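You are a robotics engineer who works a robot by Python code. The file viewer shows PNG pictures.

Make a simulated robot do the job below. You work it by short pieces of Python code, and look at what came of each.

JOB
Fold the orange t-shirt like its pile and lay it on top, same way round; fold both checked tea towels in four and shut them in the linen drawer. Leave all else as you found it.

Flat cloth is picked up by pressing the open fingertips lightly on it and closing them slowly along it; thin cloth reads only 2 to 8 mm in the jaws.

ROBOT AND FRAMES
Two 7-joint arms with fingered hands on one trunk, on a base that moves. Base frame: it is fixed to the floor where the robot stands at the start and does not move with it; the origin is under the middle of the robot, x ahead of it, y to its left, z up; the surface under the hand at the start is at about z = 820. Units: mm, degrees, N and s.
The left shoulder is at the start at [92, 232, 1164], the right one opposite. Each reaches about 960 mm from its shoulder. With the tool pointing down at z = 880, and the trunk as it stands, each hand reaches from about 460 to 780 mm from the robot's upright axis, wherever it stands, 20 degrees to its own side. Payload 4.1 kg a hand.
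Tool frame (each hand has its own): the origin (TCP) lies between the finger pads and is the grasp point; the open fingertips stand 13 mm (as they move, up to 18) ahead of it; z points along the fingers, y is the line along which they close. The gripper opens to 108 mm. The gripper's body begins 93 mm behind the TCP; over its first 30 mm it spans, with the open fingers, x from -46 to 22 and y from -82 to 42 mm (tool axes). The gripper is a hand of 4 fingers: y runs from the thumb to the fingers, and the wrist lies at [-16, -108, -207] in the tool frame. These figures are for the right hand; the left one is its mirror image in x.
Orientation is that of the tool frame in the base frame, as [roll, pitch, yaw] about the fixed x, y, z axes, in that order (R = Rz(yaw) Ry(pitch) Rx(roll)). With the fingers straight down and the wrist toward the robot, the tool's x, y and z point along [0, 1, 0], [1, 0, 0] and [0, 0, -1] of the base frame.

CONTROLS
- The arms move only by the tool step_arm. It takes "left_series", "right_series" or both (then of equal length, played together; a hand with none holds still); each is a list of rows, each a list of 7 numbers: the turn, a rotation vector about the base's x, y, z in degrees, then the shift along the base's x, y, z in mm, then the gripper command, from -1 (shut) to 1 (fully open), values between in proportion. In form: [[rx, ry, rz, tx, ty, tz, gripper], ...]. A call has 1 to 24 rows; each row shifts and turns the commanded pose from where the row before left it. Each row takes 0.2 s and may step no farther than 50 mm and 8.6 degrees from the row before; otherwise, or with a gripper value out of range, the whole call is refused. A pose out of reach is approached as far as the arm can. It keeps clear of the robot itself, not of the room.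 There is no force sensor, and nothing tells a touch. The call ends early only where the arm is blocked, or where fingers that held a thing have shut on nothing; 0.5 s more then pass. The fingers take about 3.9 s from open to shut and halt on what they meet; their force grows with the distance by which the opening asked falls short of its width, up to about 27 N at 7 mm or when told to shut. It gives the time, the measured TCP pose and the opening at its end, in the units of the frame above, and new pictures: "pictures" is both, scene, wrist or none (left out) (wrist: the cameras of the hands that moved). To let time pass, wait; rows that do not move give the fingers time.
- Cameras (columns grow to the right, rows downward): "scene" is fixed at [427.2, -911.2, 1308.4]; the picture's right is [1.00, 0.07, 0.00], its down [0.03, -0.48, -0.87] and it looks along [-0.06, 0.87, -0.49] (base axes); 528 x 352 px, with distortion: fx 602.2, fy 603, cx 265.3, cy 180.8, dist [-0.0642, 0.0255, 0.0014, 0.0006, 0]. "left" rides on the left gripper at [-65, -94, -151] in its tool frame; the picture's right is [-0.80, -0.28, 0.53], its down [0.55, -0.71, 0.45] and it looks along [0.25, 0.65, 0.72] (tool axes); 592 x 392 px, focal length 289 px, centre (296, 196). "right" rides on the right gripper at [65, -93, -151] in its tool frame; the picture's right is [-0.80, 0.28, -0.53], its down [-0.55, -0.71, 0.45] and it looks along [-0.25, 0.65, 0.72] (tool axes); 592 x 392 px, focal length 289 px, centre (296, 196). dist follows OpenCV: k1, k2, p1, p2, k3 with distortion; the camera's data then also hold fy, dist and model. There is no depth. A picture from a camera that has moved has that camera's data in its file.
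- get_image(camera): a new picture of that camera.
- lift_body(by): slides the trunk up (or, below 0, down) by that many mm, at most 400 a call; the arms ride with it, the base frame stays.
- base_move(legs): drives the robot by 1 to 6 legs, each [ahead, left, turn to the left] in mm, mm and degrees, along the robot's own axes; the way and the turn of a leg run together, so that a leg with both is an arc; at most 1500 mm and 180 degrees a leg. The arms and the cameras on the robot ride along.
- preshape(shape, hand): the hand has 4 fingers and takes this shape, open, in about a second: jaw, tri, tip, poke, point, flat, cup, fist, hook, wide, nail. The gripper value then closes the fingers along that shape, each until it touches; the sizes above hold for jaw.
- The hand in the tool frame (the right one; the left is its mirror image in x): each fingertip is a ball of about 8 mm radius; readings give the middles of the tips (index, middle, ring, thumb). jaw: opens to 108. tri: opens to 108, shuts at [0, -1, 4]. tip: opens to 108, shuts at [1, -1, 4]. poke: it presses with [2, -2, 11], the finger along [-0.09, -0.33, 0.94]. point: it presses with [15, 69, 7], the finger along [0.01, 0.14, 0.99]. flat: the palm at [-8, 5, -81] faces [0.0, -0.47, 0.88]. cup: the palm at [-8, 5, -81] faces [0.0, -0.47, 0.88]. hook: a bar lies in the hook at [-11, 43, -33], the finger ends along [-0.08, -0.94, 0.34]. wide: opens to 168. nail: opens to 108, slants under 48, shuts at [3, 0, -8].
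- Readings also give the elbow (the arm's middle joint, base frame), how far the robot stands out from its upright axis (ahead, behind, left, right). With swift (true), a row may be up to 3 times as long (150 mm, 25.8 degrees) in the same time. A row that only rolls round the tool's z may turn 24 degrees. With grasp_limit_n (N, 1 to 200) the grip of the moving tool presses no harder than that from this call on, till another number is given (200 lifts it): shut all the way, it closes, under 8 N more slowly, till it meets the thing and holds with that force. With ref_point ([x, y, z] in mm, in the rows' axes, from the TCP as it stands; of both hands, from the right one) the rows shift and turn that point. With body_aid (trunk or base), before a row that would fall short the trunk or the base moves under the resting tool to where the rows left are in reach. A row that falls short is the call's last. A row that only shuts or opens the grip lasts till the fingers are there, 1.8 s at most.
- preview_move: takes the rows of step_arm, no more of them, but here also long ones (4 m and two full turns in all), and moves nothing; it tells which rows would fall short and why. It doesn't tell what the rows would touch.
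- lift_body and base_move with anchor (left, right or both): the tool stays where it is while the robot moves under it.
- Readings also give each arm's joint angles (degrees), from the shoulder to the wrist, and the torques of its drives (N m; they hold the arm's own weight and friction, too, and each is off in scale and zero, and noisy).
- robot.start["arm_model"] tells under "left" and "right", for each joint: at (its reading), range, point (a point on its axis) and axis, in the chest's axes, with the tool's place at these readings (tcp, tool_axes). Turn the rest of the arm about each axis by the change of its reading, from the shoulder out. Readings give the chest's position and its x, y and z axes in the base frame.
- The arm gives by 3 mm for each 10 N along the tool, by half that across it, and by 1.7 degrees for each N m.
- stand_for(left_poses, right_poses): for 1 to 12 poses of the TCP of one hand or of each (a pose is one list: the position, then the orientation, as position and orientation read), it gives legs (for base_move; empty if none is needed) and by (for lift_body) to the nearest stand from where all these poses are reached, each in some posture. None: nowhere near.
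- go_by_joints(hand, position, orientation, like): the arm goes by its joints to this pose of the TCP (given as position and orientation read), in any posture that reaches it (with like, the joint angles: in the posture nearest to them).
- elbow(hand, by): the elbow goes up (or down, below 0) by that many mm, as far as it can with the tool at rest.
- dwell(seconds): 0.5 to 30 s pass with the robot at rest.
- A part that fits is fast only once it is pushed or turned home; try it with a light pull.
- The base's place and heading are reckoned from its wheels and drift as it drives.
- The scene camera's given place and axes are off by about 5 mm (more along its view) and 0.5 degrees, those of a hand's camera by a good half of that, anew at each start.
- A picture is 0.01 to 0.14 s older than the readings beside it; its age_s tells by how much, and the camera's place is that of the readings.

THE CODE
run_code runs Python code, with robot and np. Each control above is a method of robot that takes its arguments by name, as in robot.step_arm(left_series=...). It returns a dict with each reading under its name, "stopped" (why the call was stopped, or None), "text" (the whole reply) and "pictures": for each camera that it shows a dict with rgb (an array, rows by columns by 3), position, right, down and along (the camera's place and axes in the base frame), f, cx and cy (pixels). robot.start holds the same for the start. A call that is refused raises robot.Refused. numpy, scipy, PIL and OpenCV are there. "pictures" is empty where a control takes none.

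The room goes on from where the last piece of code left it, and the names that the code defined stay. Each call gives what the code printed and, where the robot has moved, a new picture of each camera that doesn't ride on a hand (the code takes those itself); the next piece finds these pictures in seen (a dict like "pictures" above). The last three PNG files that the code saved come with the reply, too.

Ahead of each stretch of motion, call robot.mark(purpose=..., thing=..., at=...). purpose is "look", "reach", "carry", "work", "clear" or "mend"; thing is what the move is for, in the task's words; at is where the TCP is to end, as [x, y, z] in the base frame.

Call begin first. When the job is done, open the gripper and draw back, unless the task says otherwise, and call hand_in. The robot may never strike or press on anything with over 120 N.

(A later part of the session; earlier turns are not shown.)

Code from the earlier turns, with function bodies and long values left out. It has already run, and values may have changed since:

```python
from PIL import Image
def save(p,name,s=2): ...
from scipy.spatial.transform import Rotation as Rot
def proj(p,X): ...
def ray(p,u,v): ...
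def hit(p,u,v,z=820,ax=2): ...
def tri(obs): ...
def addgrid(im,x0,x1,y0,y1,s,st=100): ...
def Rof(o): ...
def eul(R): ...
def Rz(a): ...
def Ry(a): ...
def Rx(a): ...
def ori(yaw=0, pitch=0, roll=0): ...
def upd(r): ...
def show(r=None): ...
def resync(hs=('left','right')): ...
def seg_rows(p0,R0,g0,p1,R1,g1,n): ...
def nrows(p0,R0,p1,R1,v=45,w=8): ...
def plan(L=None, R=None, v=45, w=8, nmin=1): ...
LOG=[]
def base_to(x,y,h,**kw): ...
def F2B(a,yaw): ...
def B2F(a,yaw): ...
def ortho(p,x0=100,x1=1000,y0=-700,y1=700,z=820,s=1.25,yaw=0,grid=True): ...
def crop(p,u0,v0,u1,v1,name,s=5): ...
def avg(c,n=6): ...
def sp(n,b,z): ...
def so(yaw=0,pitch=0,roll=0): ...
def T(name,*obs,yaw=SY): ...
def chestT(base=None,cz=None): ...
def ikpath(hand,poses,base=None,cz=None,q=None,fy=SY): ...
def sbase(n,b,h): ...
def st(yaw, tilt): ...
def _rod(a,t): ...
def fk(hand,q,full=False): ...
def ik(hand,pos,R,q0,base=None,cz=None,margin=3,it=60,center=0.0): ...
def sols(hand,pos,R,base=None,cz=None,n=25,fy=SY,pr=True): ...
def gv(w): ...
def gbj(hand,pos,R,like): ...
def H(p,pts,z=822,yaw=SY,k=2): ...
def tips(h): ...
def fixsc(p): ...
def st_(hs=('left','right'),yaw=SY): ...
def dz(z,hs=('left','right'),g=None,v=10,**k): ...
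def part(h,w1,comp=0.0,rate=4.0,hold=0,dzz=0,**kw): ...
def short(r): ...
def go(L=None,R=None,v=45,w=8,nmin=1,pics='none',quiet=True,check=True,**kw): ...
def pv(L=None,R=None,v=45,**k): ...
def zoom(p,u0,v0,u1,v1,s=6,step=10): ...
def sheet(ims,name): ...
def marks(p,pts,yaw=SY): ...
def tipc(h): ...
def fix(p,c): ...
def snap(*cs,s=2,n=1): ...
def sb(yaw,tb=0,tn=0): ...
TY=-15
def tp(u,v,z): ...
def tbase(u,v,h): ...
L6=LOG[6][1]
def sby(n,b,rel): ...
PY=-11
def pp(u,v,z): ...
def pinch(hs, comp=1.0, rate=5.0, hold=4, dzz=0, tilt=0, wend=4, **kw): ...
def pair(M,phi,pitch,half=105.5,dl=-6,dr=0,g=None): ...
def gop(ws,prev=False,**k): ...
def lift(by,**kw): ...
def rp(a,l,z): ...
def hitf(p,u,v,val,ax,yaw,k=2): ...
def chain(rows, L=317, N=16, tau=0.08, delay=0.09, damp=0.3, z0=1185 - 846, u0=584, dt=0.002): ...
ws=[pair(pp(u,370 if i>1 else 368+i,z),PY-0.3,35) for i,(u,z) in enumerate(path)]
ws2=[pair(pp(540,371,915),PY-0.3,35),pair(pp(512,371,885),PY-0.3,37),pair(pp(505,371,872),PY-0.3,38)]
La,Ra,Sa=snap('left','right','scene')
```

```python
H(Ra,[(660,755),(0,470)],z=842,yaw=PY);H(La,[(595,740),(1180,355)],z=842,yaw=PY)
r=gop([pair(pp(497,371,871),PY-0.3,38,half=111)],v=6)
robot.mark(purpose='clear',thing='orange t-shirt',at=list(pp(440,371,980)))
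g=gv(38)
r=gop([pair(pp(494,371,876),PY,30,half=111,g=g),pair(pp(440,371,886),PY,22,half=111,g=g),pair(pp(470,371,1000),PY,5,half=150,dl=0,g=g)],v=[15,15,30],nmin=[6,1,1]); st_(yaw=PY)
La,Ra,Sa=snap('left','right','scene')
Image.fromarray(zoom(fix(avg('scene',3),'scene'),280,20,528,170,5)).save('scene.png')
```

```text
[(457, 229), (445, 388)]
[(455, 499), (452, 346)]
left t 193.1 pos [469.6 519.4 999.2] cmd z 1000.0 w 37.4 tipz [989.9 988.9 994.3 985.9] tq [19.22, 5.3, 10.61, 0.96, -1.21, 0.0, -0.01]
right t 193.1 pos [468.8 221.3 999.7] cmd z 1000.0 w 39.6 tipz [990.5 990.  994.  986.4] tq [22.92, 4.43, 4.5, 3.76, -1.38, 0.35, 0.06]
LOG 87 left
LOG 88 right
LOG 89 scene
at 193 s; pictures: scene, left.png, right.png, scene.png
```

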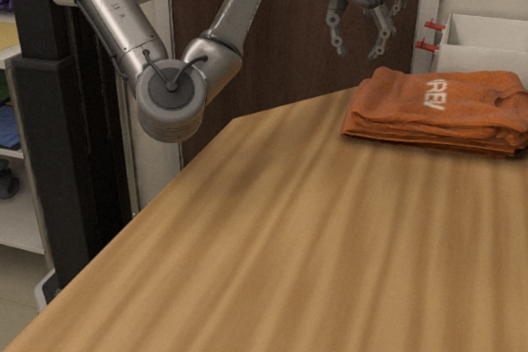

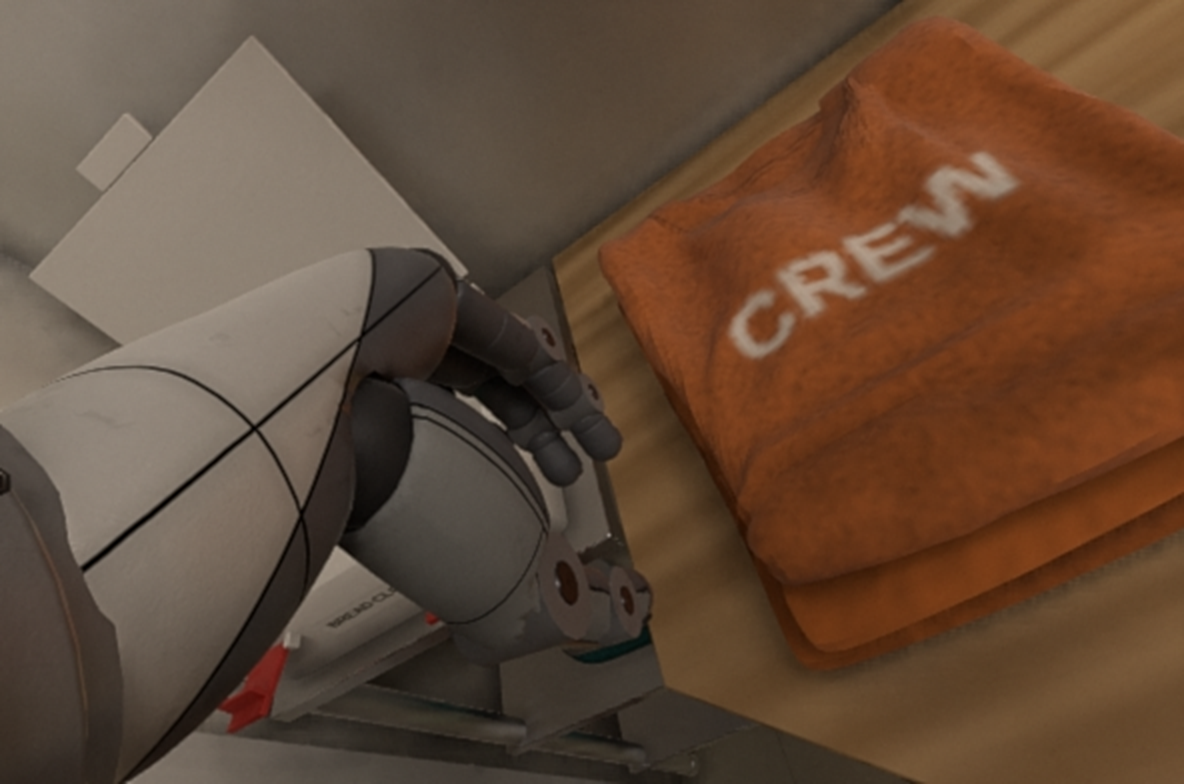

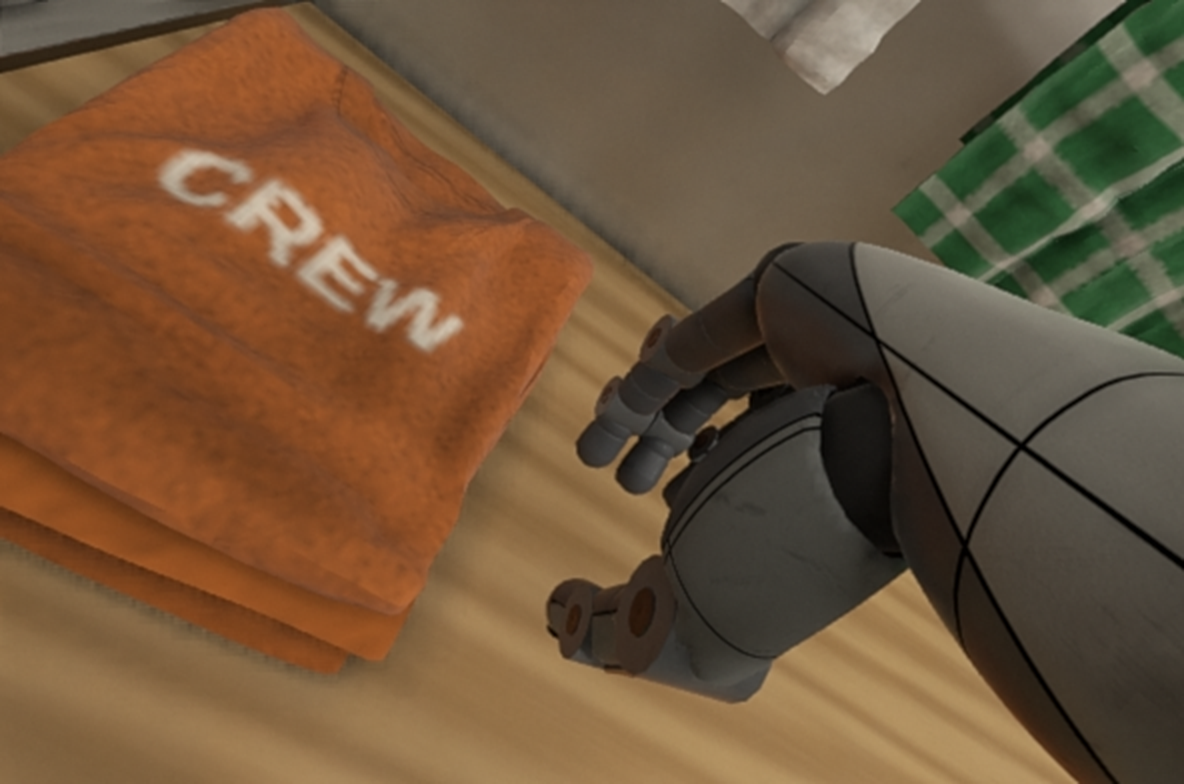

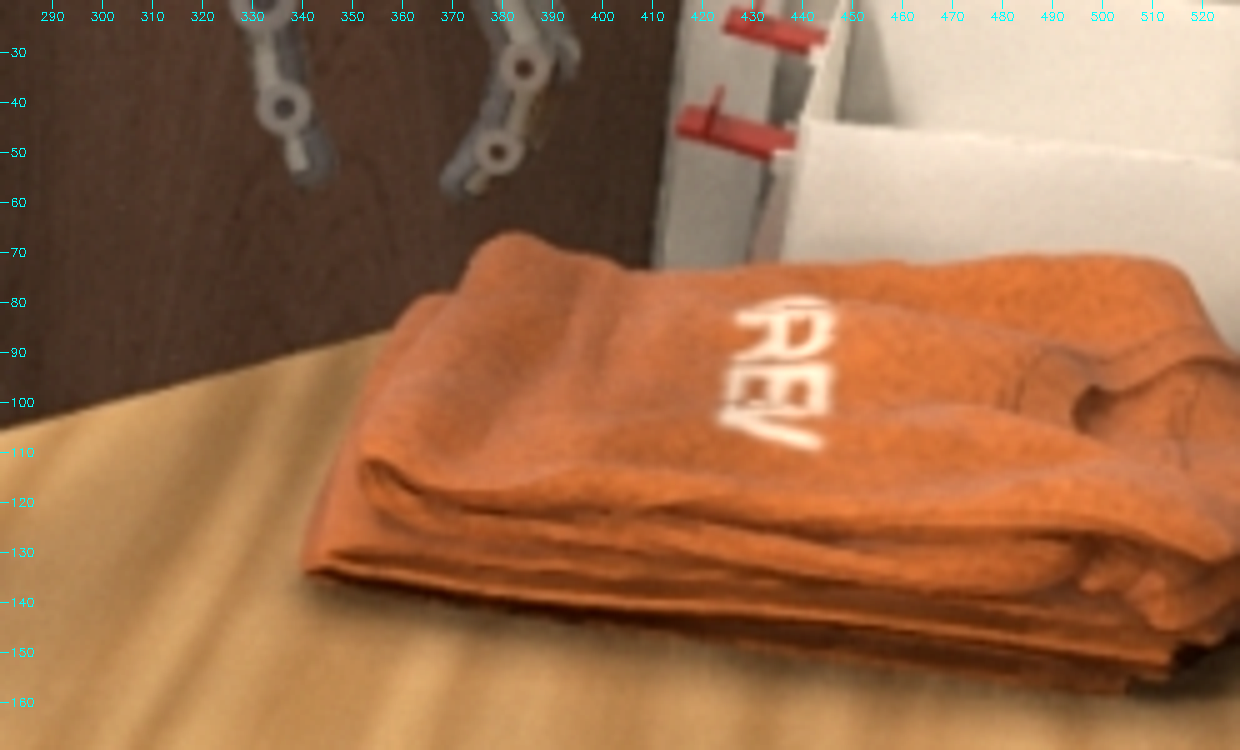

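```python
La=LOG[87][1];Ra=LOG[88][1];Sa=LOG[89][1]
show()
T('C end',(La,762,357,2),(Ra,160,182,2),yaw=PY)
T('W end',(La,1018,180,2),(Ra,462,322,2),yaw=PY)
T('far left',(La,600,255,2),(Ra,270,8,2),yaw=PY)
T('far right',(La,940,17,2),(Ra,592,262,2),yaw=PY)
T('neck right',(La,848,78,2),(Ra,527,217,2),yaw=PY)
T('neck left',(La,652,218,2),(Ra,345,66,2),yaw=PY)
H(La,[(790,583),(1000,520),(1180,440)],z=865,yaw=PY);H(Ra,[(400,612),(200,530),(0,435)],z=865,yaw=PY)
H(La,[(825,650)],z=842,yaw=PY);H(Ra,[(385,658)],z=842,yaw=PY)
Image.fromarray(np.hstack([ortho(La,400,880,170,570,z=872,s=0.7,yaw=PY),ortho(Ra,400,880,170,570,z=872,s=0.7,yaw=PY)])).save('a.png')
```

```text
t 193.1 stopped: None base [-30.7, 379.6, -11.6] chest z 1220.4
  left [560.1, 420.2, 999.2] [174.9, 0.0, 79.2] w 37.4 q [93.0, 64.8, -108.3, 137.6, 33.2, -69.8, 111.9] elb [427.0, 777.0, 1325.0]
  right [502.4, 127.8, 999.7] [175.0, 0.0, 78.9] w 39.6 q [37.5, 29.8, -36.0, 132.5, 17.9, -111.0, 57.1] elb [215.0, -64.0, 973.0]
C end [657.3 328.  889.1] frame [582.7 447.4 889.1] [array([-0.6, -0.9]), array([-0.8,  1. ])]
W end [645.4 173.9 892.7] frame [600.4 293.9 892.7] [array([ -5.2, -11. ]), array([-7.3,  7.8])]
far left [823.3 349.9 905.8] frame [741.4 500.6 905.8] [array([-0.8, -1.2]), array([-0.9,  1.5])]
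far right [761.9  96.3 904.3] frame [729.5 239.9 904.3] [array([-1.5, -3.2]), array([-1.8,  2.3])]
neck right [785.1 149.4 897.2] frame [742.1 296.4 897.2] [array([-0.4, -0.7]), array([-0.4,  0.6])]
neck left [829.6 301.2 895. ] frame [756.9 454.  895. ] [array([-0.9, -1.5]), array([-1. ,  1.7])]
[(475, 496), (458, 408), (455, 340)]
[(465, 242), (458, 331), (456, 408)]
[(450, 500)]
[(451, 234)]
at 193 s; pictures: a.png
```

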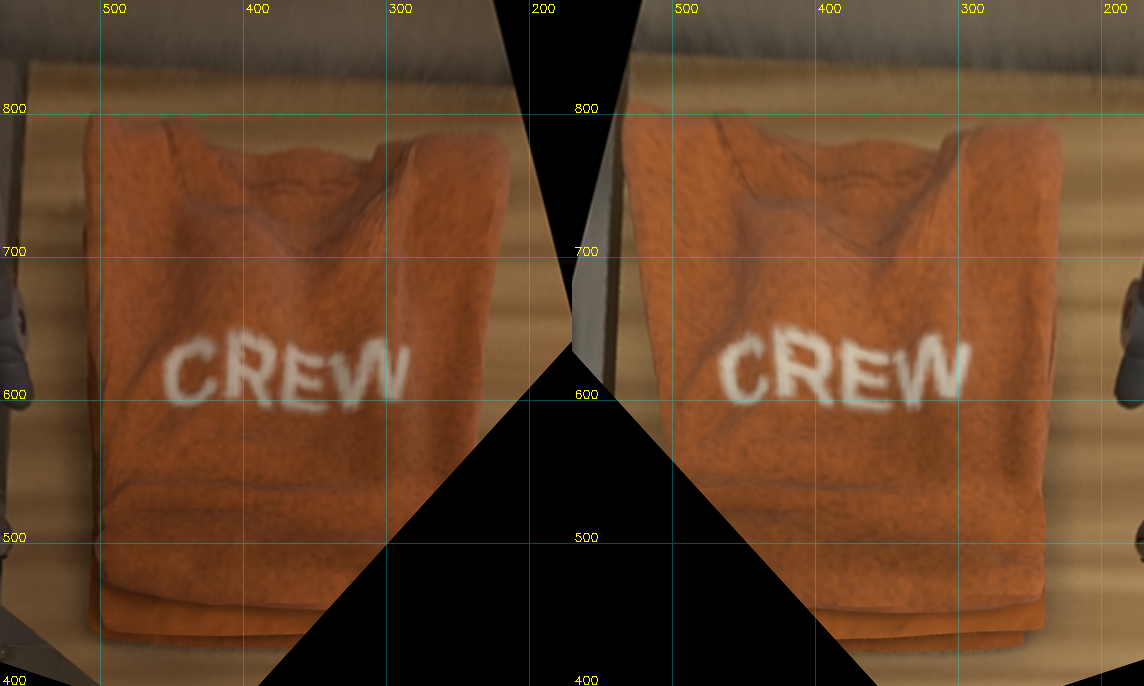

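```python
def shifted(p,d):
    q=dict(p); q['position']=p['position']+d; return q
Sa=fix(avg('scene',4),'scene'); Sd=shifted(Sa,pp(-5,20,0))
T('pile nr',(Ra,385,658,2),(Sd,345,130,1),yaw=PY)
T('W top right',(Ra,462,322,2),(Sd,444,108,1),(La,992,155,2),yaw=PY)
T('W bottom right',(Ra,430,350,2),(Sd,425,104,1),(La,1003,197,2),yaw=PY)
T('near right corner',(Ra,400,610,2),(Sd,352,112,1),yaw=PY)
T('near left corner',(La,790,580,2),(Sd,380,67,1),yaw=PY)
T('neck left',(La,652,218,2),(Ra,345,66,2),(Sd,517,86,1),yaw=PY)
print([hitf(Sd,u,v,245,1,PY,1) for u,v in[(400,113),(440,118),(470,118),(500,115),(520,125),(495,128),(515,145),(440,130),(440,137)]])
print([hitf(Sd,u,v,495,1,PY,1) for u,v in[(380,66),(410,73),(450,72),(500,70),(520,78)]])
Image.fromarray(zoom(Sa,430,60,528,165,10)).save('a.png')
```

```text
pile nr [488.2 143.2 840.8] frame [451.9 233.7 840.8] [array([-0. , -0.1]), array([ 0., -0.])]
W top right [668.6 165.4 881.9] frame [624.7 290.  881.9] [array([0.2, 2.9]), array([-0.8, -0. ]), array([-4.4, -1.5])]
W bottom right [639.  182.4 881.2] frame [592.4 301.  881.2] [array([-3.4,  0.1]), array([0.7, 0.3]), array([ 2.3, -3.3])]
near right corner [499.8 151.1 874.3] frame [461.8 243.6 874.3] [array([-0.1,  0.3]), array([ 0.2, -0.1])]
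near left corner [564.6 394.8 878.2] frame [478.9 495.3 878.2] [array([-6. , -6.6]), array([-3.2,  1.2])]
neck left [843.9 300.9 884.3] frame [771.  456.4 884.3] [array([-1.6,  0.3]), array([0.8, 4.4]), array([ 0.6, -1.7])]
[array([549., 245., 881.]), array([620., 245., 880.]), array([672., 245., 886.]), array([721., 245., 897.]), array([758., 245., 883.]), array([717., 245., 872.]), array([756., 245., 844.]), array([623., 245., 857.]), array([625., 245., 843.])]
[array([485., 495., 884.]), array([552., 495., 874.]), array([635., 495., 885.]), array([736., 495., 899.]), array([779., 495., 886.])]
at 193 s; pictures: a.png
```

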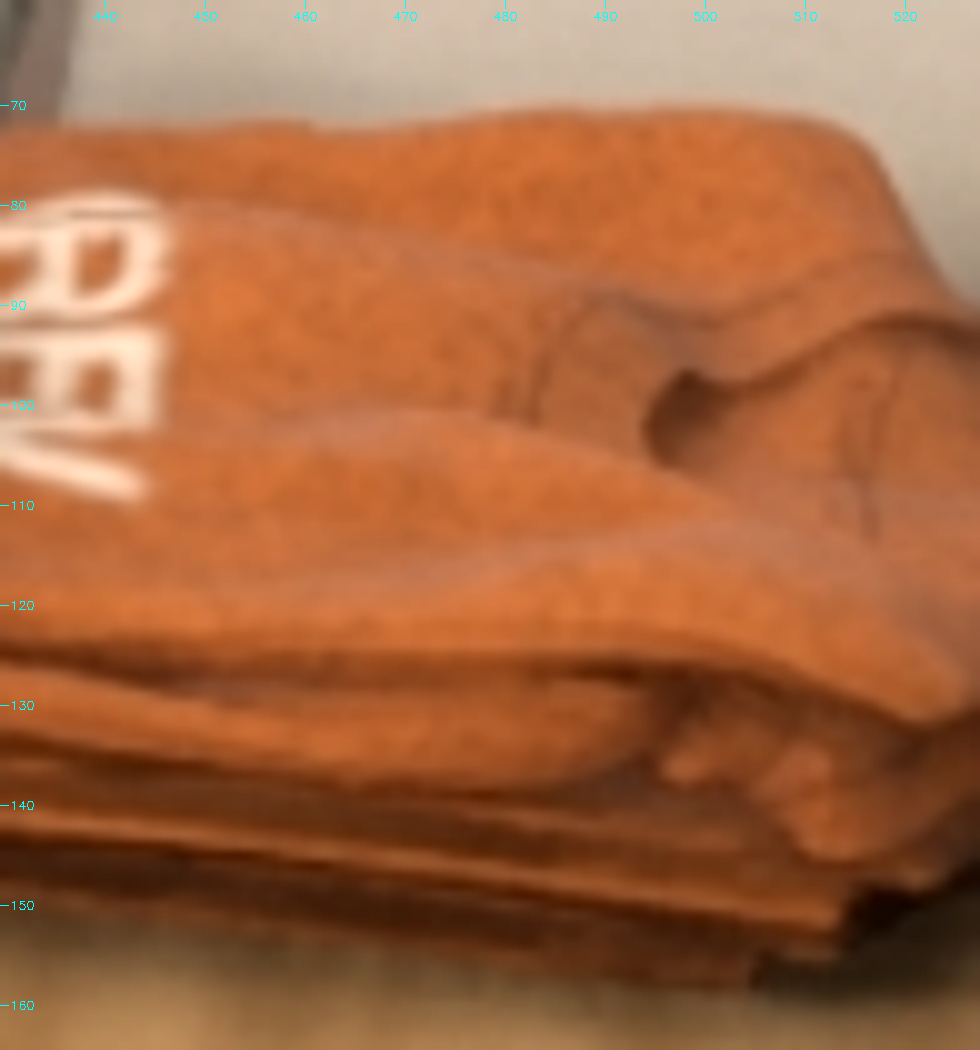

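```python
robot.mark(purpose='work',thing='orange t-shirt',at=list(pp(685,275,872)))
g=gv(90)
ws=[pair(pp(682,372,935),PY,0,half=92,dl=0,g=g),pair(pp(682,372,872),PY,0,half=92,dl=0,g=g),pair(pp(684,372,874),PY,0,half=100,dl=0,g=g)]
r=gop(ws,v=[30,12,4]); st_(yaw=PY)
robot.mark(purpose='clear',thing='orange t-shirt',at=list(pp(520,230,1020)))
r=gop([pair(pp(680,372,925),PY,0,half=102,dl=0,g=g),pair(pp(520,372,1020),PY,10,half=140,dl=0,g=g)],v=[20,40])
La,Ra=snap('left','right')
Sa=fix(avg('scene',3),'scene');Sd=shifted(Sa,pp(-5,20,0));Image.fromarray(zoom(Sa,320,40,528,170,6)).save('scene.png')
```

```text
left t 197.0 pos [684.4 470.3 874.2] cmd z 874.0 w 76.1 tipz [862.7 862.2 866.  862.9] tq [26.58, 9.31, 9.97, -1.55, -0.69, 0.02, -0.14]
right t 197.0 pos [682.3 272.3 873.8] cmd z 874.0 w 90.0 tipz [861.8 860.2 866.1 863.2] tq [31.18, 4.9, 4.27, 5.54, -1.55, 0.15, 0.05]
LOG 90 left
LOG 91 right
at 199 s; pictures: scene, left.png, right.png, scene.png
```

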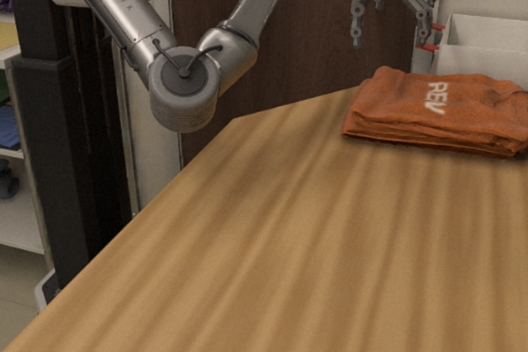

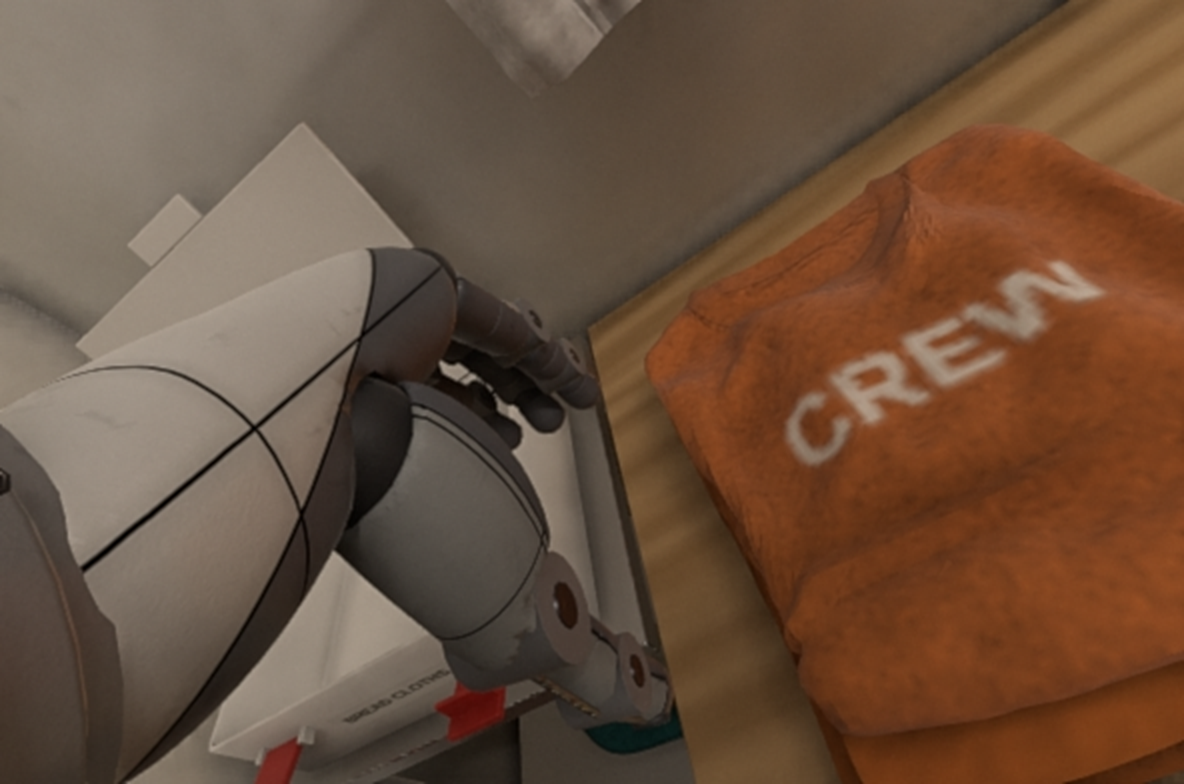

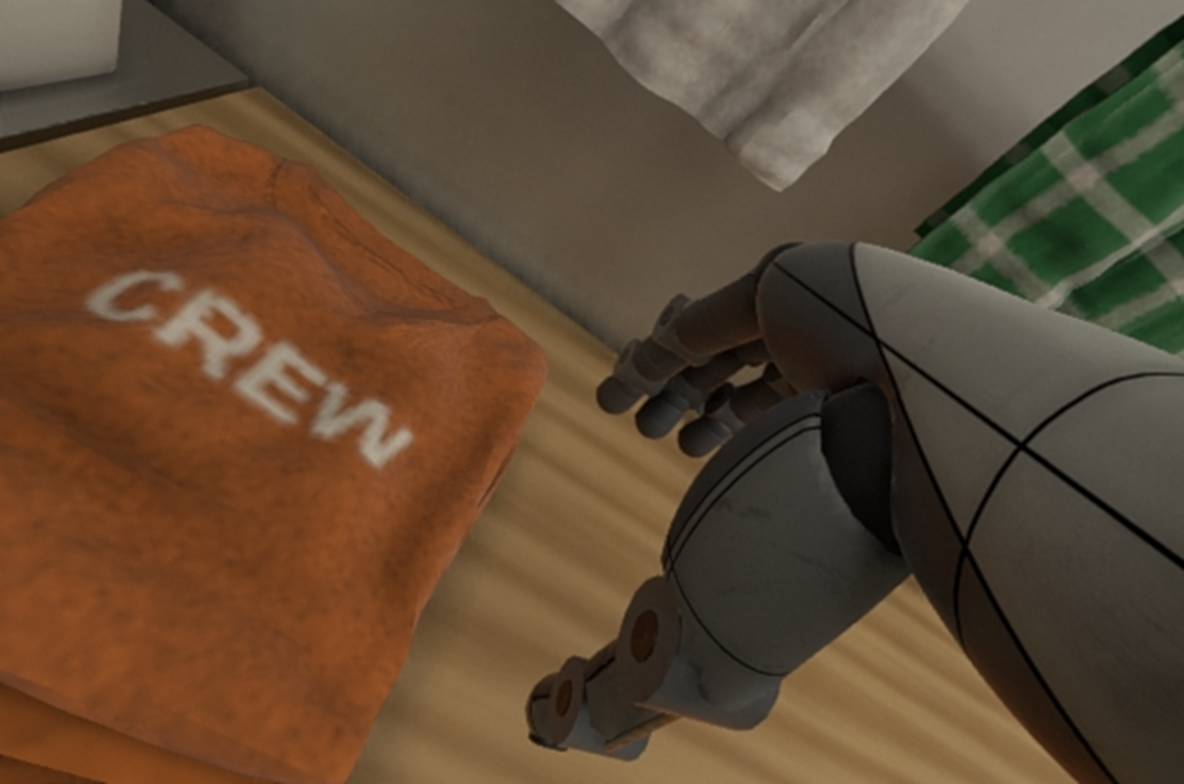

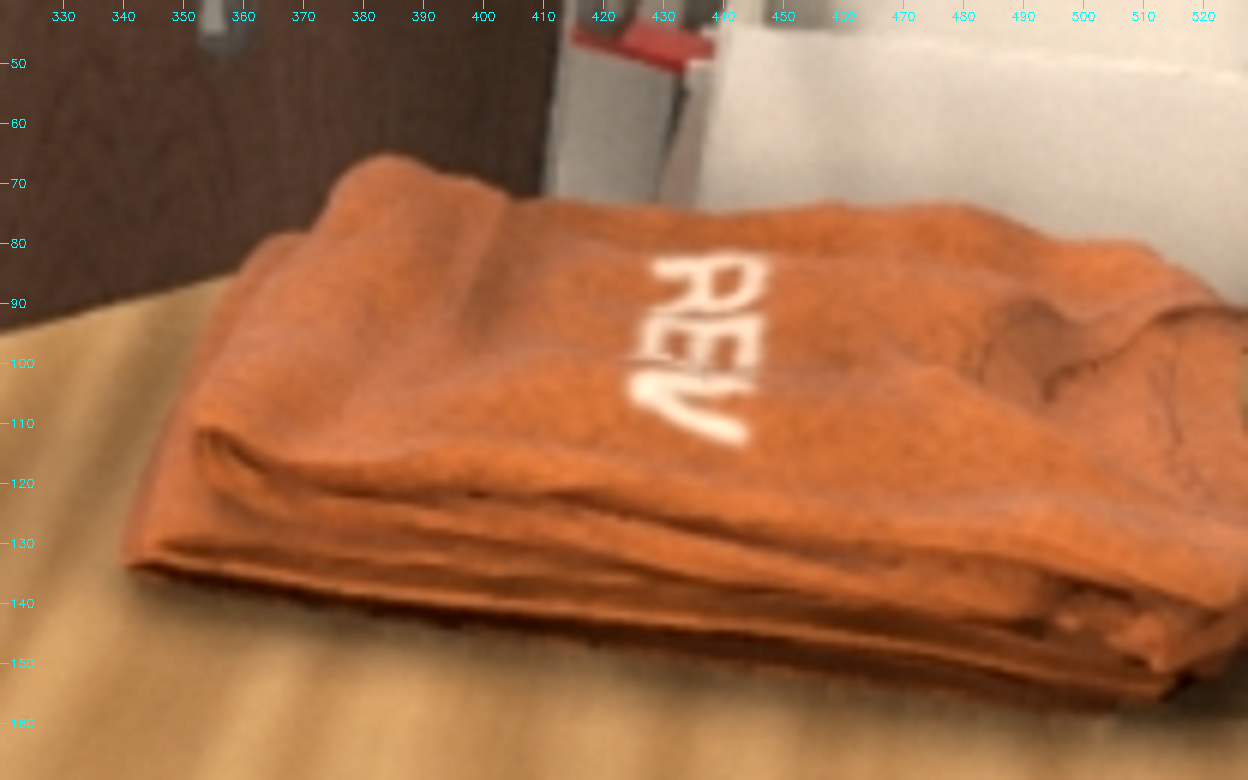

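```python
robot.mark(purpose='work',thing='orange t-shirt',at=list(pp(528,272,868)))
ws=[pair(pp(530,370,915),PY,0,half=103,dl=0),pair(pp(530,370,867),PY,0,half=103,dl=0),pair(pp(526,370,868),PY,0,half=107,dl=0)]
r=gop(ws,v=[35,12,4]); st_(yaw=PY)
robot.mark(purpose='clear',thing='orange t-shirt',at=list(pp(520,230,1020)))
r=gop([pair(pp(526,370,920),PY,0,half=108,dl=0),pair(pp(530,360,1080),PY,20,half=140,dl=0)],v=[20,40])
La,Ra=snap('left','right')
Sa=fix(avg('scene',3),'scene');Sd=shifted(Sa,pp(-5,20,0));Image.fromarray(zoom(Sa,320,40,528,170,6)).save('scene.png')
```

```text
left t 201.6 pos [526.6 475.2 868.7] cmd z 868.0 w 85.8 tipz [856.3 856.1 861.5 858.8] tq [22.15, 8.52, 9.73, 1.72, -0.57, -0.05, -0.21]
right t 201.6 pos [524.2 263.2 868.4] cmd z 868.0 w 90.6 tipz [856.6 855.9 860.9 857.3] tq [23.36, 3.41, 4.4, 5.23, -1.2, -0.11, 0.06]
LOG 92 left
LOG 93 right
at 204 s; pictures: scene, left.png, right.png, scene.png
```

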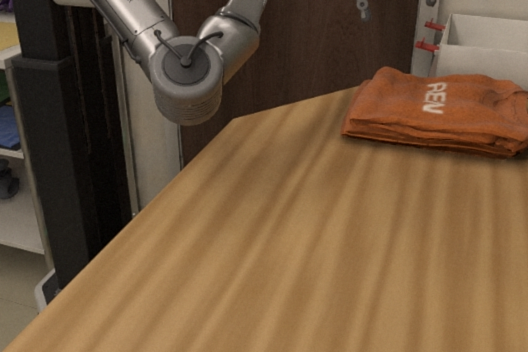

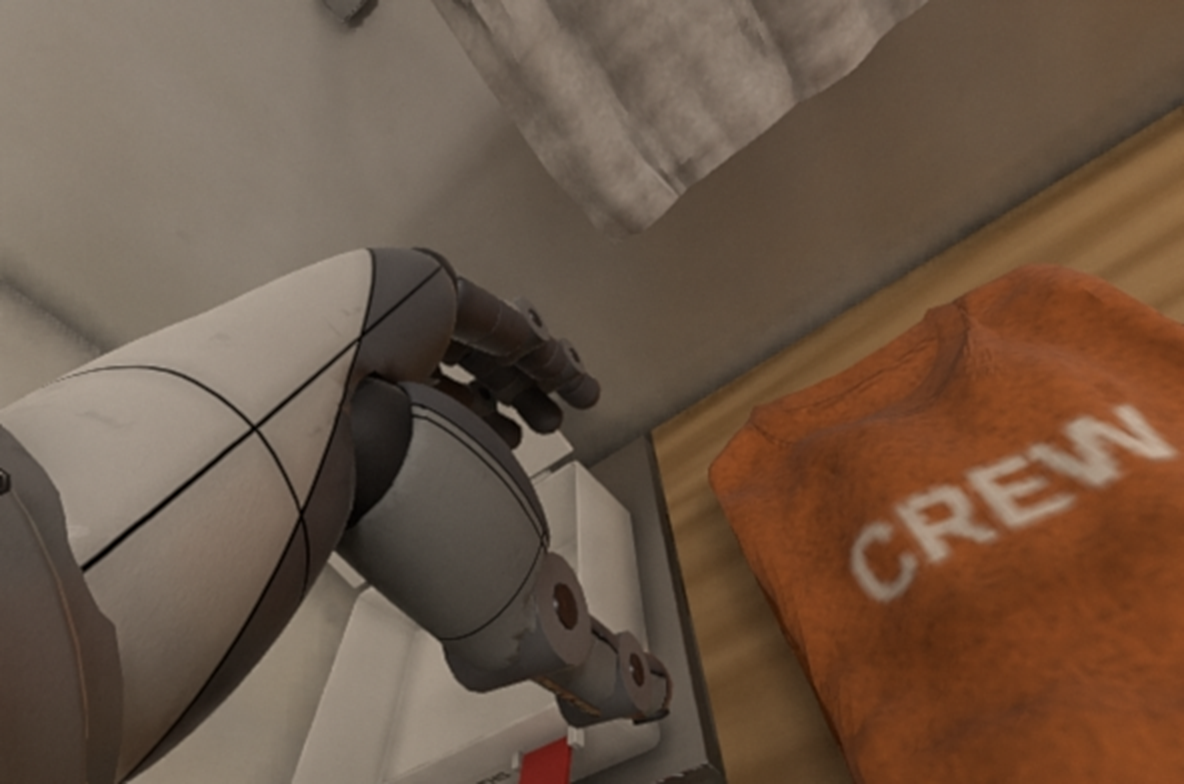

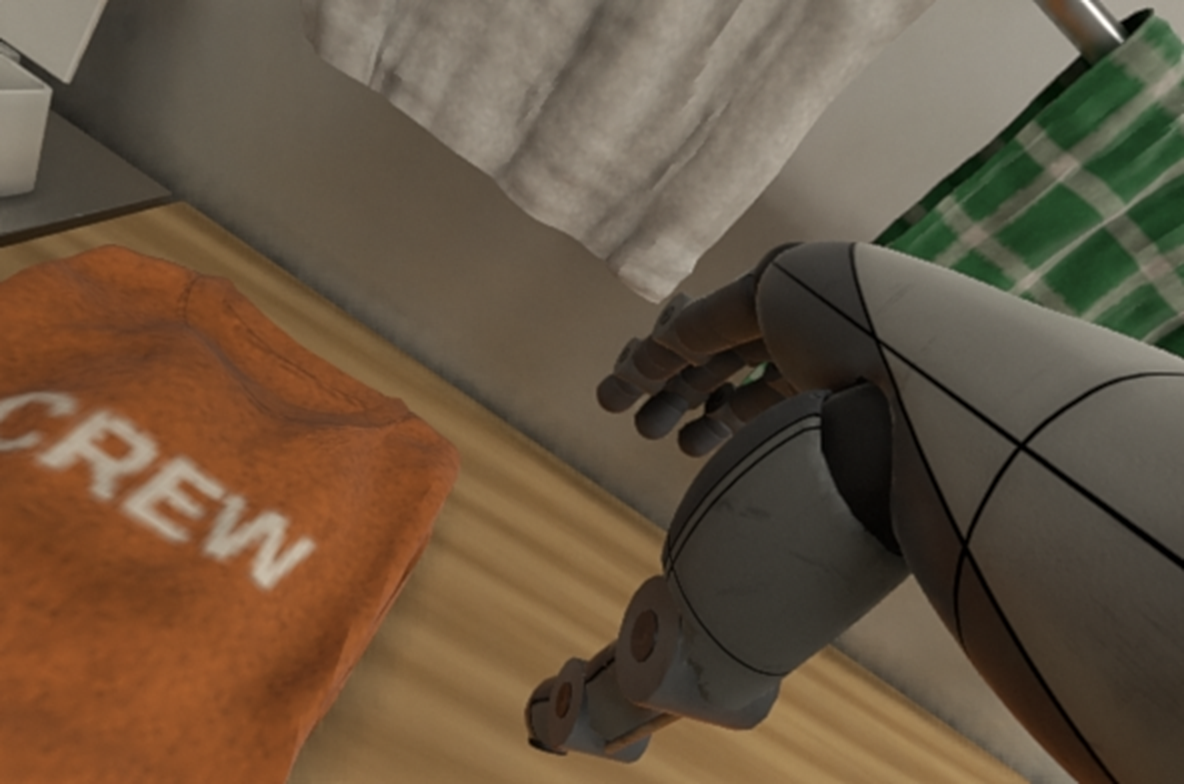

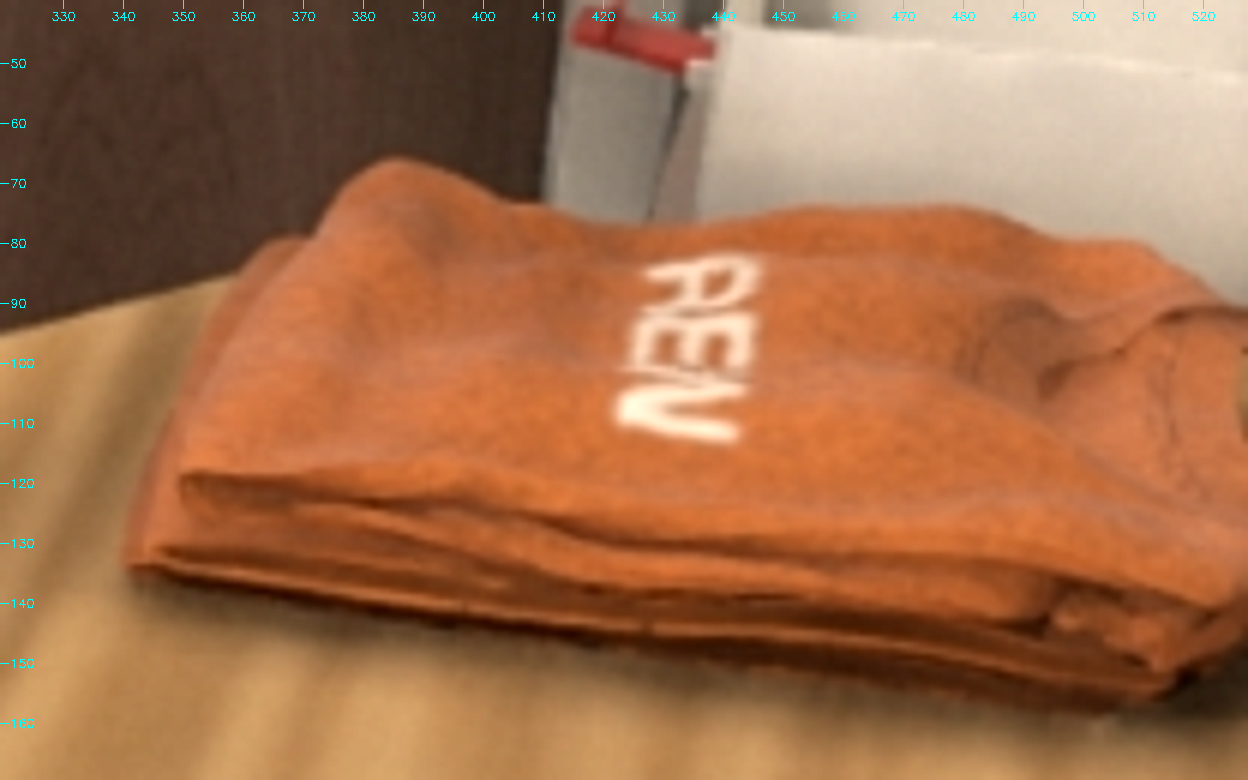

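```python
I=lambda i:LOG[i][1]
print('now frame (drift +20 in v)')
T('green front BL',(I(88),892,210,2),(I(79),643,628,2),yaw=TY)
T('green back BL',(I(88),961,139,2),(I(85),906,222,2),(I(91),915,232,2),yaw=TY)
print('rail',[hitf(I(93),u,v,790,0,TY) for u,v in[(1150,10),(1105,45),(1060,2),(1085,60),(1125,35)]])
print('rail',[hitf(I(78),u,v,790,0,TY) for u,v in[(450,185),(385,243)]])
print('old frame')
T('green back BR',(I(56),1135,110,2),(I(66),920,70,2),yaw=TY)
T('green front BR',(I(56),979,163,2),(I(66),800,125,2),(I(24),1036,296,2),yaw=TY)
T('blue front BL',(I(43),676,10,2),(I(66),912,179,2),(I(69),998,141,2),yaw=TY)
T('blue back BL?',(I(8),25,127,2),(I(23),92,26,2),yaw=TY)
T('blue front BL/BR?',(I(8),145,172,2),(I(23),218,87,2),(I(28),42,281,2),yaw=TY)
T('blue front BR',(I(8),207,28,2),(I(28),102,150,2),(I(32),934,222,2),yaw=TY)
# rail as a line from two views
def plane_of(p,a,b):
    n=np.cross(ray(p,a[0]/2,a[1]/2),ray(p,b[0]/2,b[1]/2)); return n/np.linalg.norm(n),p['position']
def line_uz(obs):
    A=[];b=[]
    for p,u,v in obs:
        o=B2F(p['position'],TY); d=B2F(ray(p,(u+.5)/2-.5,(v+.5)/2-.5),TY); n=np.array([-d[2],d[0]]);n/=np.linalg.norm(n); A.append(n);b.append(n@o[[0,2]])
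    return np.linalg.lstsq(np.array(A),np.array(b),rcond=None)[0].round()
print('rail u,z',line_uz([(I(93),1085,25),(I(78),420,212)]))
print('handle',line_uz([(I(7),190,690),(I(9),258,680),(I(4),70,453),(I(37),515,640),(I(62),1020,405)]))
T('handle R bend',(I(7),305,714,2),(I(4),150,472,2),(I(37),575,760,2),(I(62),935,335,2),yaw=TY)
T('handle L bend',(I(7),65,660,2),(I(9),280,572,2),(I(37),463,512,2),(I(62),1112,475,2),yaw=TY)
T('handle R foot',(I(7),335,660,2),(I(4),190,430,2),(I(37),620,728,2),yaw=TY)
T('handle L foot',(I(7),85,622,2),(I(37),510,487,2),yaw=TY)
T('front bottom left',(I(9),358,322,2),(I(37),388,260,2),yaw=TY)
print([hitf(I(4),u,v,222,0,TY) for u,v in[(476,560),(545,522),(10,432)]],[hitf(I(37),u,v,222,0,TY) for u,v in[(372,135),(388,260),(500,540)]])
```

```text
now frame (drift +20 in v)
green front BL [ 751.7  -30.3 1064. ] frame [ 733.9  165.3 1064. ] [array([0.1, 0. ]), array([-0., -0.])]
green back BL [ 788.   -48.8 1110.1] frame [ 773.8  156.8 1110.1] [array([-0.1,  1.3]), array([-0.8, -0.7]), array([ 0.8, -0.1])]
rail [array([ 790.,  138., 1369.]), array([ 790.,  141., 1346.]), array([ 790.,  178., 1344.]), array([ 790.,  143., 1336.]), array([ 790.,  137., 1355.])]
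rail [array([ 790.,  527., 1337.]), array([ 790.,  589., 1340.])]
old frame
green back BR [ 707.6 -385.5 1122. ] frame [ 783.3 -189.2 1122. ] [array([-0.8,  0.2]), array([ 0.6, -0.3])]
green front BR [ 665.9 -362.1 1051.8] frame [ 737.  -177.4 1051.8] [array([-0.9,  0.7]), array([ 1.7, -0.8]), array([-1.6, -0.5])]
blue front BL [ 651.6 -466.9 1045.5] frame [ 750.2 -282.3 1045.5] [array([ 1. , -1.2]), array([-0.7,  0.1]), array([-0.5,  0.8])]
blue back BL? [ 675.5 -473.6 1114.7] frame [ 775.1 -282.6 1114.7] [array([0.9, 0.5]), array([-0.9, -0.7])]
blue front BL/BR? [ 648.5 -470.8 1036.7] frame [ 748.3 -286.9 1036.7] [array([-0.3,  0.4]), array([-0.4, -0. ]), array([ 0.7, -0.5])]
blue front BR [ 579.3 -777.4 1053.7] frame [ 760.8 -601.  1053.7] [array([-1.6, -0.5]), array([-1.8, -0.9]), array([-2.6,  3.1])]
rail u,z [ 743. 1328.]
handle [169. 696.]
handle R bend [  71.1 -391.5  712.6] frame [ 170.  -359.7  712.6] [array([ 2.9, -3.1]), array([ 4.3, -0.5]), array([-5.3, -4.3]), array([ 1.8, -1.8])]
handle L bend [ 109.6 -246.1  712. ] frame [ 169.5 -209.3  712. ] [array([ 3.8, -1.9]), array([ 0.5, -1.3]), array([-0.5,  1.5]), array([3.2, 0.6])]
handle R foot [ 101.8 -403.3  719.3] frame [ 202.8 -363.2  719.3] [array([0.3, 0.2]), array([ 0.5, -0.4]), array([-0.8, -0.5])]
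handle L foot [ 110.6 -267.1  845. ] frame [ 176.  -229.4  845. ] [array([ 5.4, -1. ]), array([-3.7, -2.7])]
front bottom left [ 133.8 -156.5  856.6] frame [ 169.8 -116.6  856.6] [array([-1.4, -4.1]), array([3.5, 3.3])]
[array([ 222., -629.,  598.]), array([ 222., -636.,  742.]), array([ 222., -214.,  531.])] [array([222., 110., 720.]), array([222., 113., 550.]), array([ 222., -202.,  474.])]
at 204 s; pictures: none, as the robot has not moved
```

```python
def shake(h,alpha=48,beta=0,yaw=TY):
    s=1 if h=='right' else -1; a=np.radians(alpha)
    z=np.array([np.cos(a),s*np.sin(a),0]); y=np.array([np.sin(a),-s*np.cos(a),0]); x=np.cross(y,z)
    return Rz(yaw)*Ry(beta)*Rot.from_matrix(np.array([x,y,z]).T)
for bu,cz in((-200,1220),(-200,1330)):
  bs=tbase(bu,0,TY); print('---',bu,cz)
  for h,s in(('right',-1),('left',1)):
    q=np.array([50,40,-45,100,20,-80,70.])
    ikpath(h,[(tp(560,s*170,1080),ori(TY,45)),(tp(640,s*200,1072),shake(h)),(tp(737,s*145,1072),shake(h)),(tp(560,s*155,1300),shake(h,48,10)),(tp(330,s*155,1430),shake(h,48,20)),(tp(560,s*155,1100),shake(h,48,45)),(tp(340,s*155,850),shake(h,48,65))],bs,cz=cz,q=q,fy=TY)
```

```text
--- -200 1220
right [ 560. -170. 1080.] q [ 45.  43. -49. 109. -13. -65.  75.] err 0.1 0.0 elb [ 154. -447. 1042.]
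right [ 640. -200. 1072.] q [ 32.  20. -15.  87.  -3. -25. 120.] err 0.0 0.0 elb [ 114. -342.  929.]
right [ 737. -145. 1072.] q [ 47.  11. -11.  59.  -8. -14. 118.] err 0.1 0.0 elb [ 190. -258.  985.]
right [ 560. -155. 1300.] q [ 51.  31. -17. 114.  15. -75. 126.] err 0.0 0.0 elb [ 201. -379. 1048.]
right [ 330. -155. 1430.] q [  75.   54.  -12.  141.   61. -112.  157.] err 10.8 1.7 elb [ 200. -465. 1255.]
right [ 560. -155. 1100.] q [ 50.  41. -31. 109.  40. -83. 139.] err 0.1 0.0 elb [ 179. -433. 1065.]
right [ 340. -155.  850.] q [ 17.  42. -40. 131.  30. -86. 148.] err 0.0 0.0 elb [  10. -476.  945.]
left [ 560.  170. 1080.] q [ 45.  43. -49. 110. -12. -65.  74.] err 0.1 0.0 elb [ 155.  447. 1041.]
left [ 640.  200. 1072.] q [ 32.  20. -15.  87.  -3. -25. 120.] err 0.0 0.0 elb [114. 342. 928.]
left [ 737.  145. 1072.] q [ 47.  11. -11.  59.  -8. -14. 118.] err 0.1 0.0 elb [190. 259. 984.]
left [ 560.  155. 1300.] q [ 51.  31. -17. 114.  15. -75. 126.] err 0.0 0.0 elb [ 201.  378. 1047.]
left [ 330.  155. 1430.] q [  76.   55.  -12.  141.   61. -112.  157.] err 10.4 1.6 elb [ 201.  465. 1255.]
left [ 560.  155. 1100.] q [ 50.  41. -31. 109.  40. -83. 139.] err 0.1 0.0 elb [ 180.  434. 1065.]
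left [340. 155. 850.] q [ 18.  43. -40. 131.  30. -86. 148.] err 0.0 0.0 elb [ 12. 477. 945.]
--- -200 1330
right [ 560. -170. 1080.] q [ 36.  39. -51. 100. -27. -56.  82.] err 0.0 0.0 elb [ 118. -433. 1095.]
right [ 640. -200. 1072.] q [ 28.  15. -13.  72. -20.  -7. 131.] err 0.3 0.0 elb [  89. -311. 1012.]
right [ 737. -145. 1072.] q [ 47.   2.   3.  39. -24.   6. 118.] err 0.0 0.0 elb [ 184. -213. 1088.]
right [ 560. -155. 1300.] q [ 42.  40. -31. 114.   6. -60. 142.] err 0.0 0.0 elb [ 147. -439. 1132.]
right [ 330. -155. 1430.] q [  60.   42.   -9.  141.   47. -112.  143.] err 56.2 6.8 elb [ 210. -429. 1242.]
right [ 560. -155. 1100.] q [ 37.  30. -27. 105.  27. -78. 129.] err 0.0 0.0 elb [ 137. -392. 1083.]
right [ 340. -155.  850.] q [  7.  30. -35. 116.  19. -76. 133.] err 0.0 0.0 elb [ -54. -411.  990.]
left [ 560.  170. 1080.] q [ 36.  39. -51. 100. -27. -56.  82.] err 0.0 0.0 elb [ 118.  434. 1093.]
left [ 640.  200. 1072.] q [ 28.  15. -13.  72. -20.  -7. 131.] err 0.3 0.0 elb [  89.  312. 1012.]
left [ 737.  145. 1072.] q [ 47.   3.   3.  39. -24.   6. 118.] err 0.0 0.0 elb [ 184.  213. 1087.]
left [ 560.  155. 1300.] q [ 42.  40. -31. 114.   6. -60. 141.] err 0.0 0.0 elb [ 148.  438. 1131.]
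left [ 330.  155. 1430.] q [  60.   42.   -9.  141.   48. -112.  143.] err 56.0 6.8 elb [ 211.  430. 1243.]
left [ 560.  155. 1100.] q [ 37.  31. -27. 105.  27. -78. 130.] err 0.0 0.0 elb [ 137.  394. 1083.]
left [340. 155. 850.] q [  7.  30. -36. 116.  19. -76. 133.] err 0.0 0.0 elb [-53. 414. 990.]
at 204 s; pictures: none, as the robot has not moved
```

```python
robot.mark(purpose='reach',thing='green checked tea towel',at=list(tp(737,-140,1072)))
r=base_to(*tbase(-250,0,TY))
g=gv(44)
Lw=[(tp(640,235,1078),shake('left'),g)];Rw=[(tp(640,-235,1070),shake('right'),g)]
pv(L=Lw,R=Rw)
r=go(L=Lw,R=Rw,v=35); show()
La,Ra=snap('left','right')
```

```text
leg [-132.7 -355.    -3.4]
t 207.1 stopped: None base [-252.0, 66.9, -15.0] chest z 1221.3
  left [396.8, 37.1, 1080.1] [159.9, 0.0, 75.5] w 91.3 q [97.1, 63.2, -105.6, 133.6, 25.7, -73.3, 113.2] elb [234.0, 421.0, 1346.0]
  right [324.9, -231.8, 1080.4] [159.9, -0.2, 75.7] w 89.1 q [43.7, 31.8, -35.1, 129.5, 10.9, -102.6, 55.1] elb [-2.0, -401.0, 1009.0]
every row is in reach
t 210.7 stopped: None base [-252.1, 66.9, -15.0] chest z 1221.8
  left [679.3, 61.5, 1077.9] [88.7, 89.9, 25.8] w 43.8 q [41.4, 29.4, -25.2, 67.9, -16.2, -11.9, 147.7] elb [189.0, 343.0, 995.0]
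  right [558.6, -392.4, 1069.6] [135.7, -89.9, 77.2] w 43.8 q [40.5, 10.3, 4.8, 75.6, 23.1, -25.7, 77.7] elb [19.0, -290.0, 957.0]
LOG 94 left
LOG 95 right
at 211 s; pictures: scene, left.png, right.png
```

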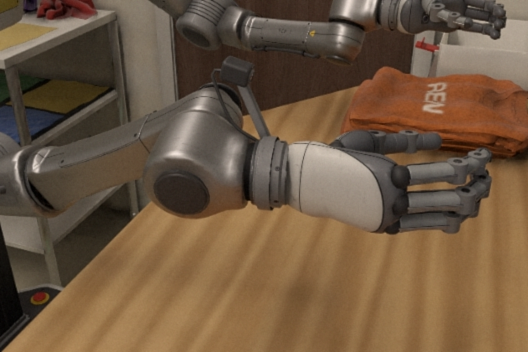

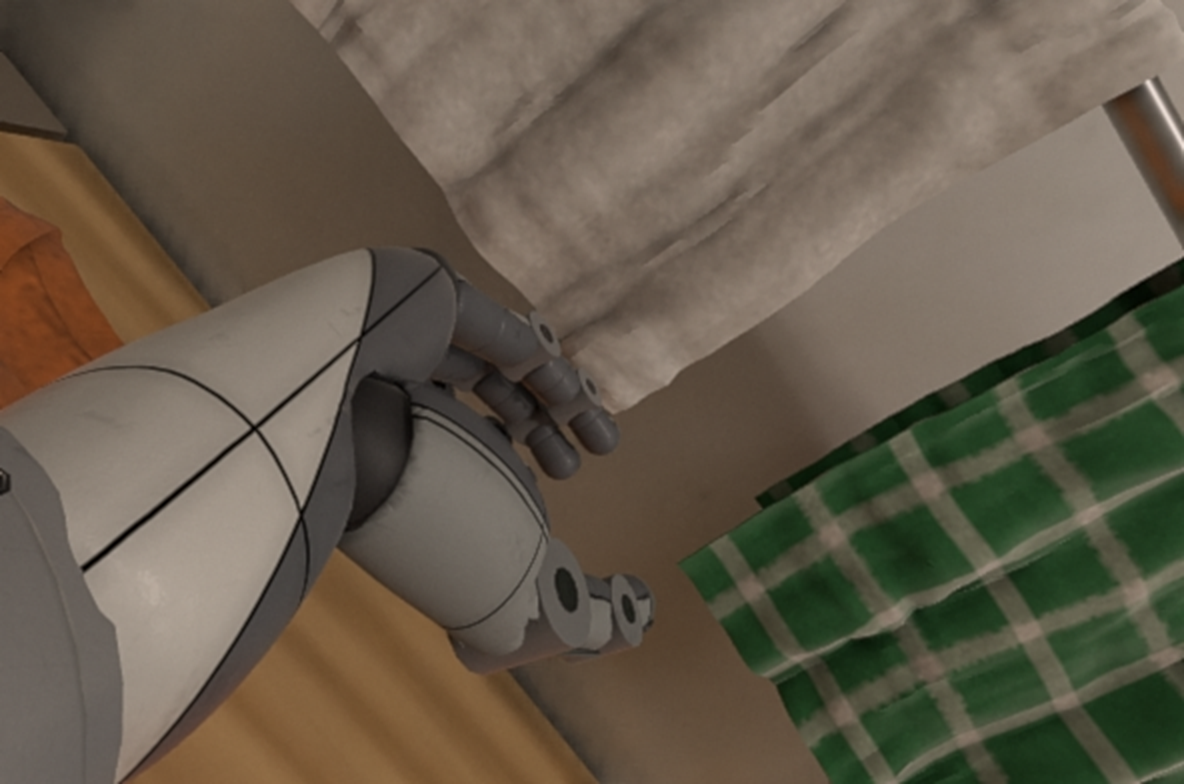

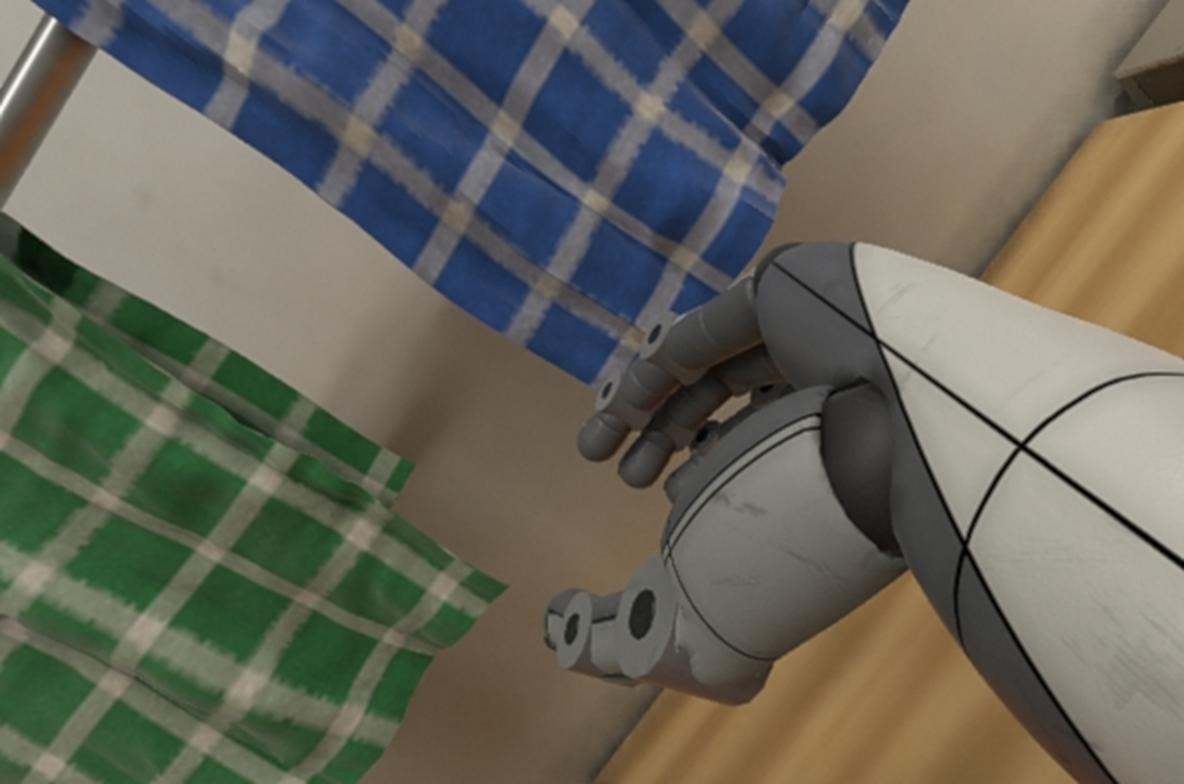

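```python
L94,R95=La,Ra
print(hitf(La,680,565,742,0,TY),hitf(La,756,498,778,0,TY),hitf(Ra,508,587,741,0,TY),hitf(Ra,415,464,783,0,TY),hitf(Ra,592,384,750,0,TY))
H(La,[(80,147),(210,305),(515,675),(600,783)],z=820,yaw=TY);H(Ra,[(1102,122),(980,272),(660,690),(595,783)],z=820,yaw=TY)
r=go(L=[(tp(690,183,1080),None,None)],R=[(tp(690,-205,1070),None,None)],v=25)
La,Ra=snap('left','right')
```

```text
[ 742.  157. 1058.] [ 778.  153. 1105.] [ 741. -150. 1046.] [ 783. -165. 1118.] [ 750. -259. 1071.]
[(889, 628), (893, 477), (905, 69), (904, -61)]
[(907, -654), (911, -508), (901, -57), (891, 44)]
LOG 96 left
LOG 97 right
at 212 s; pictures: scene, left.png, right.png
```

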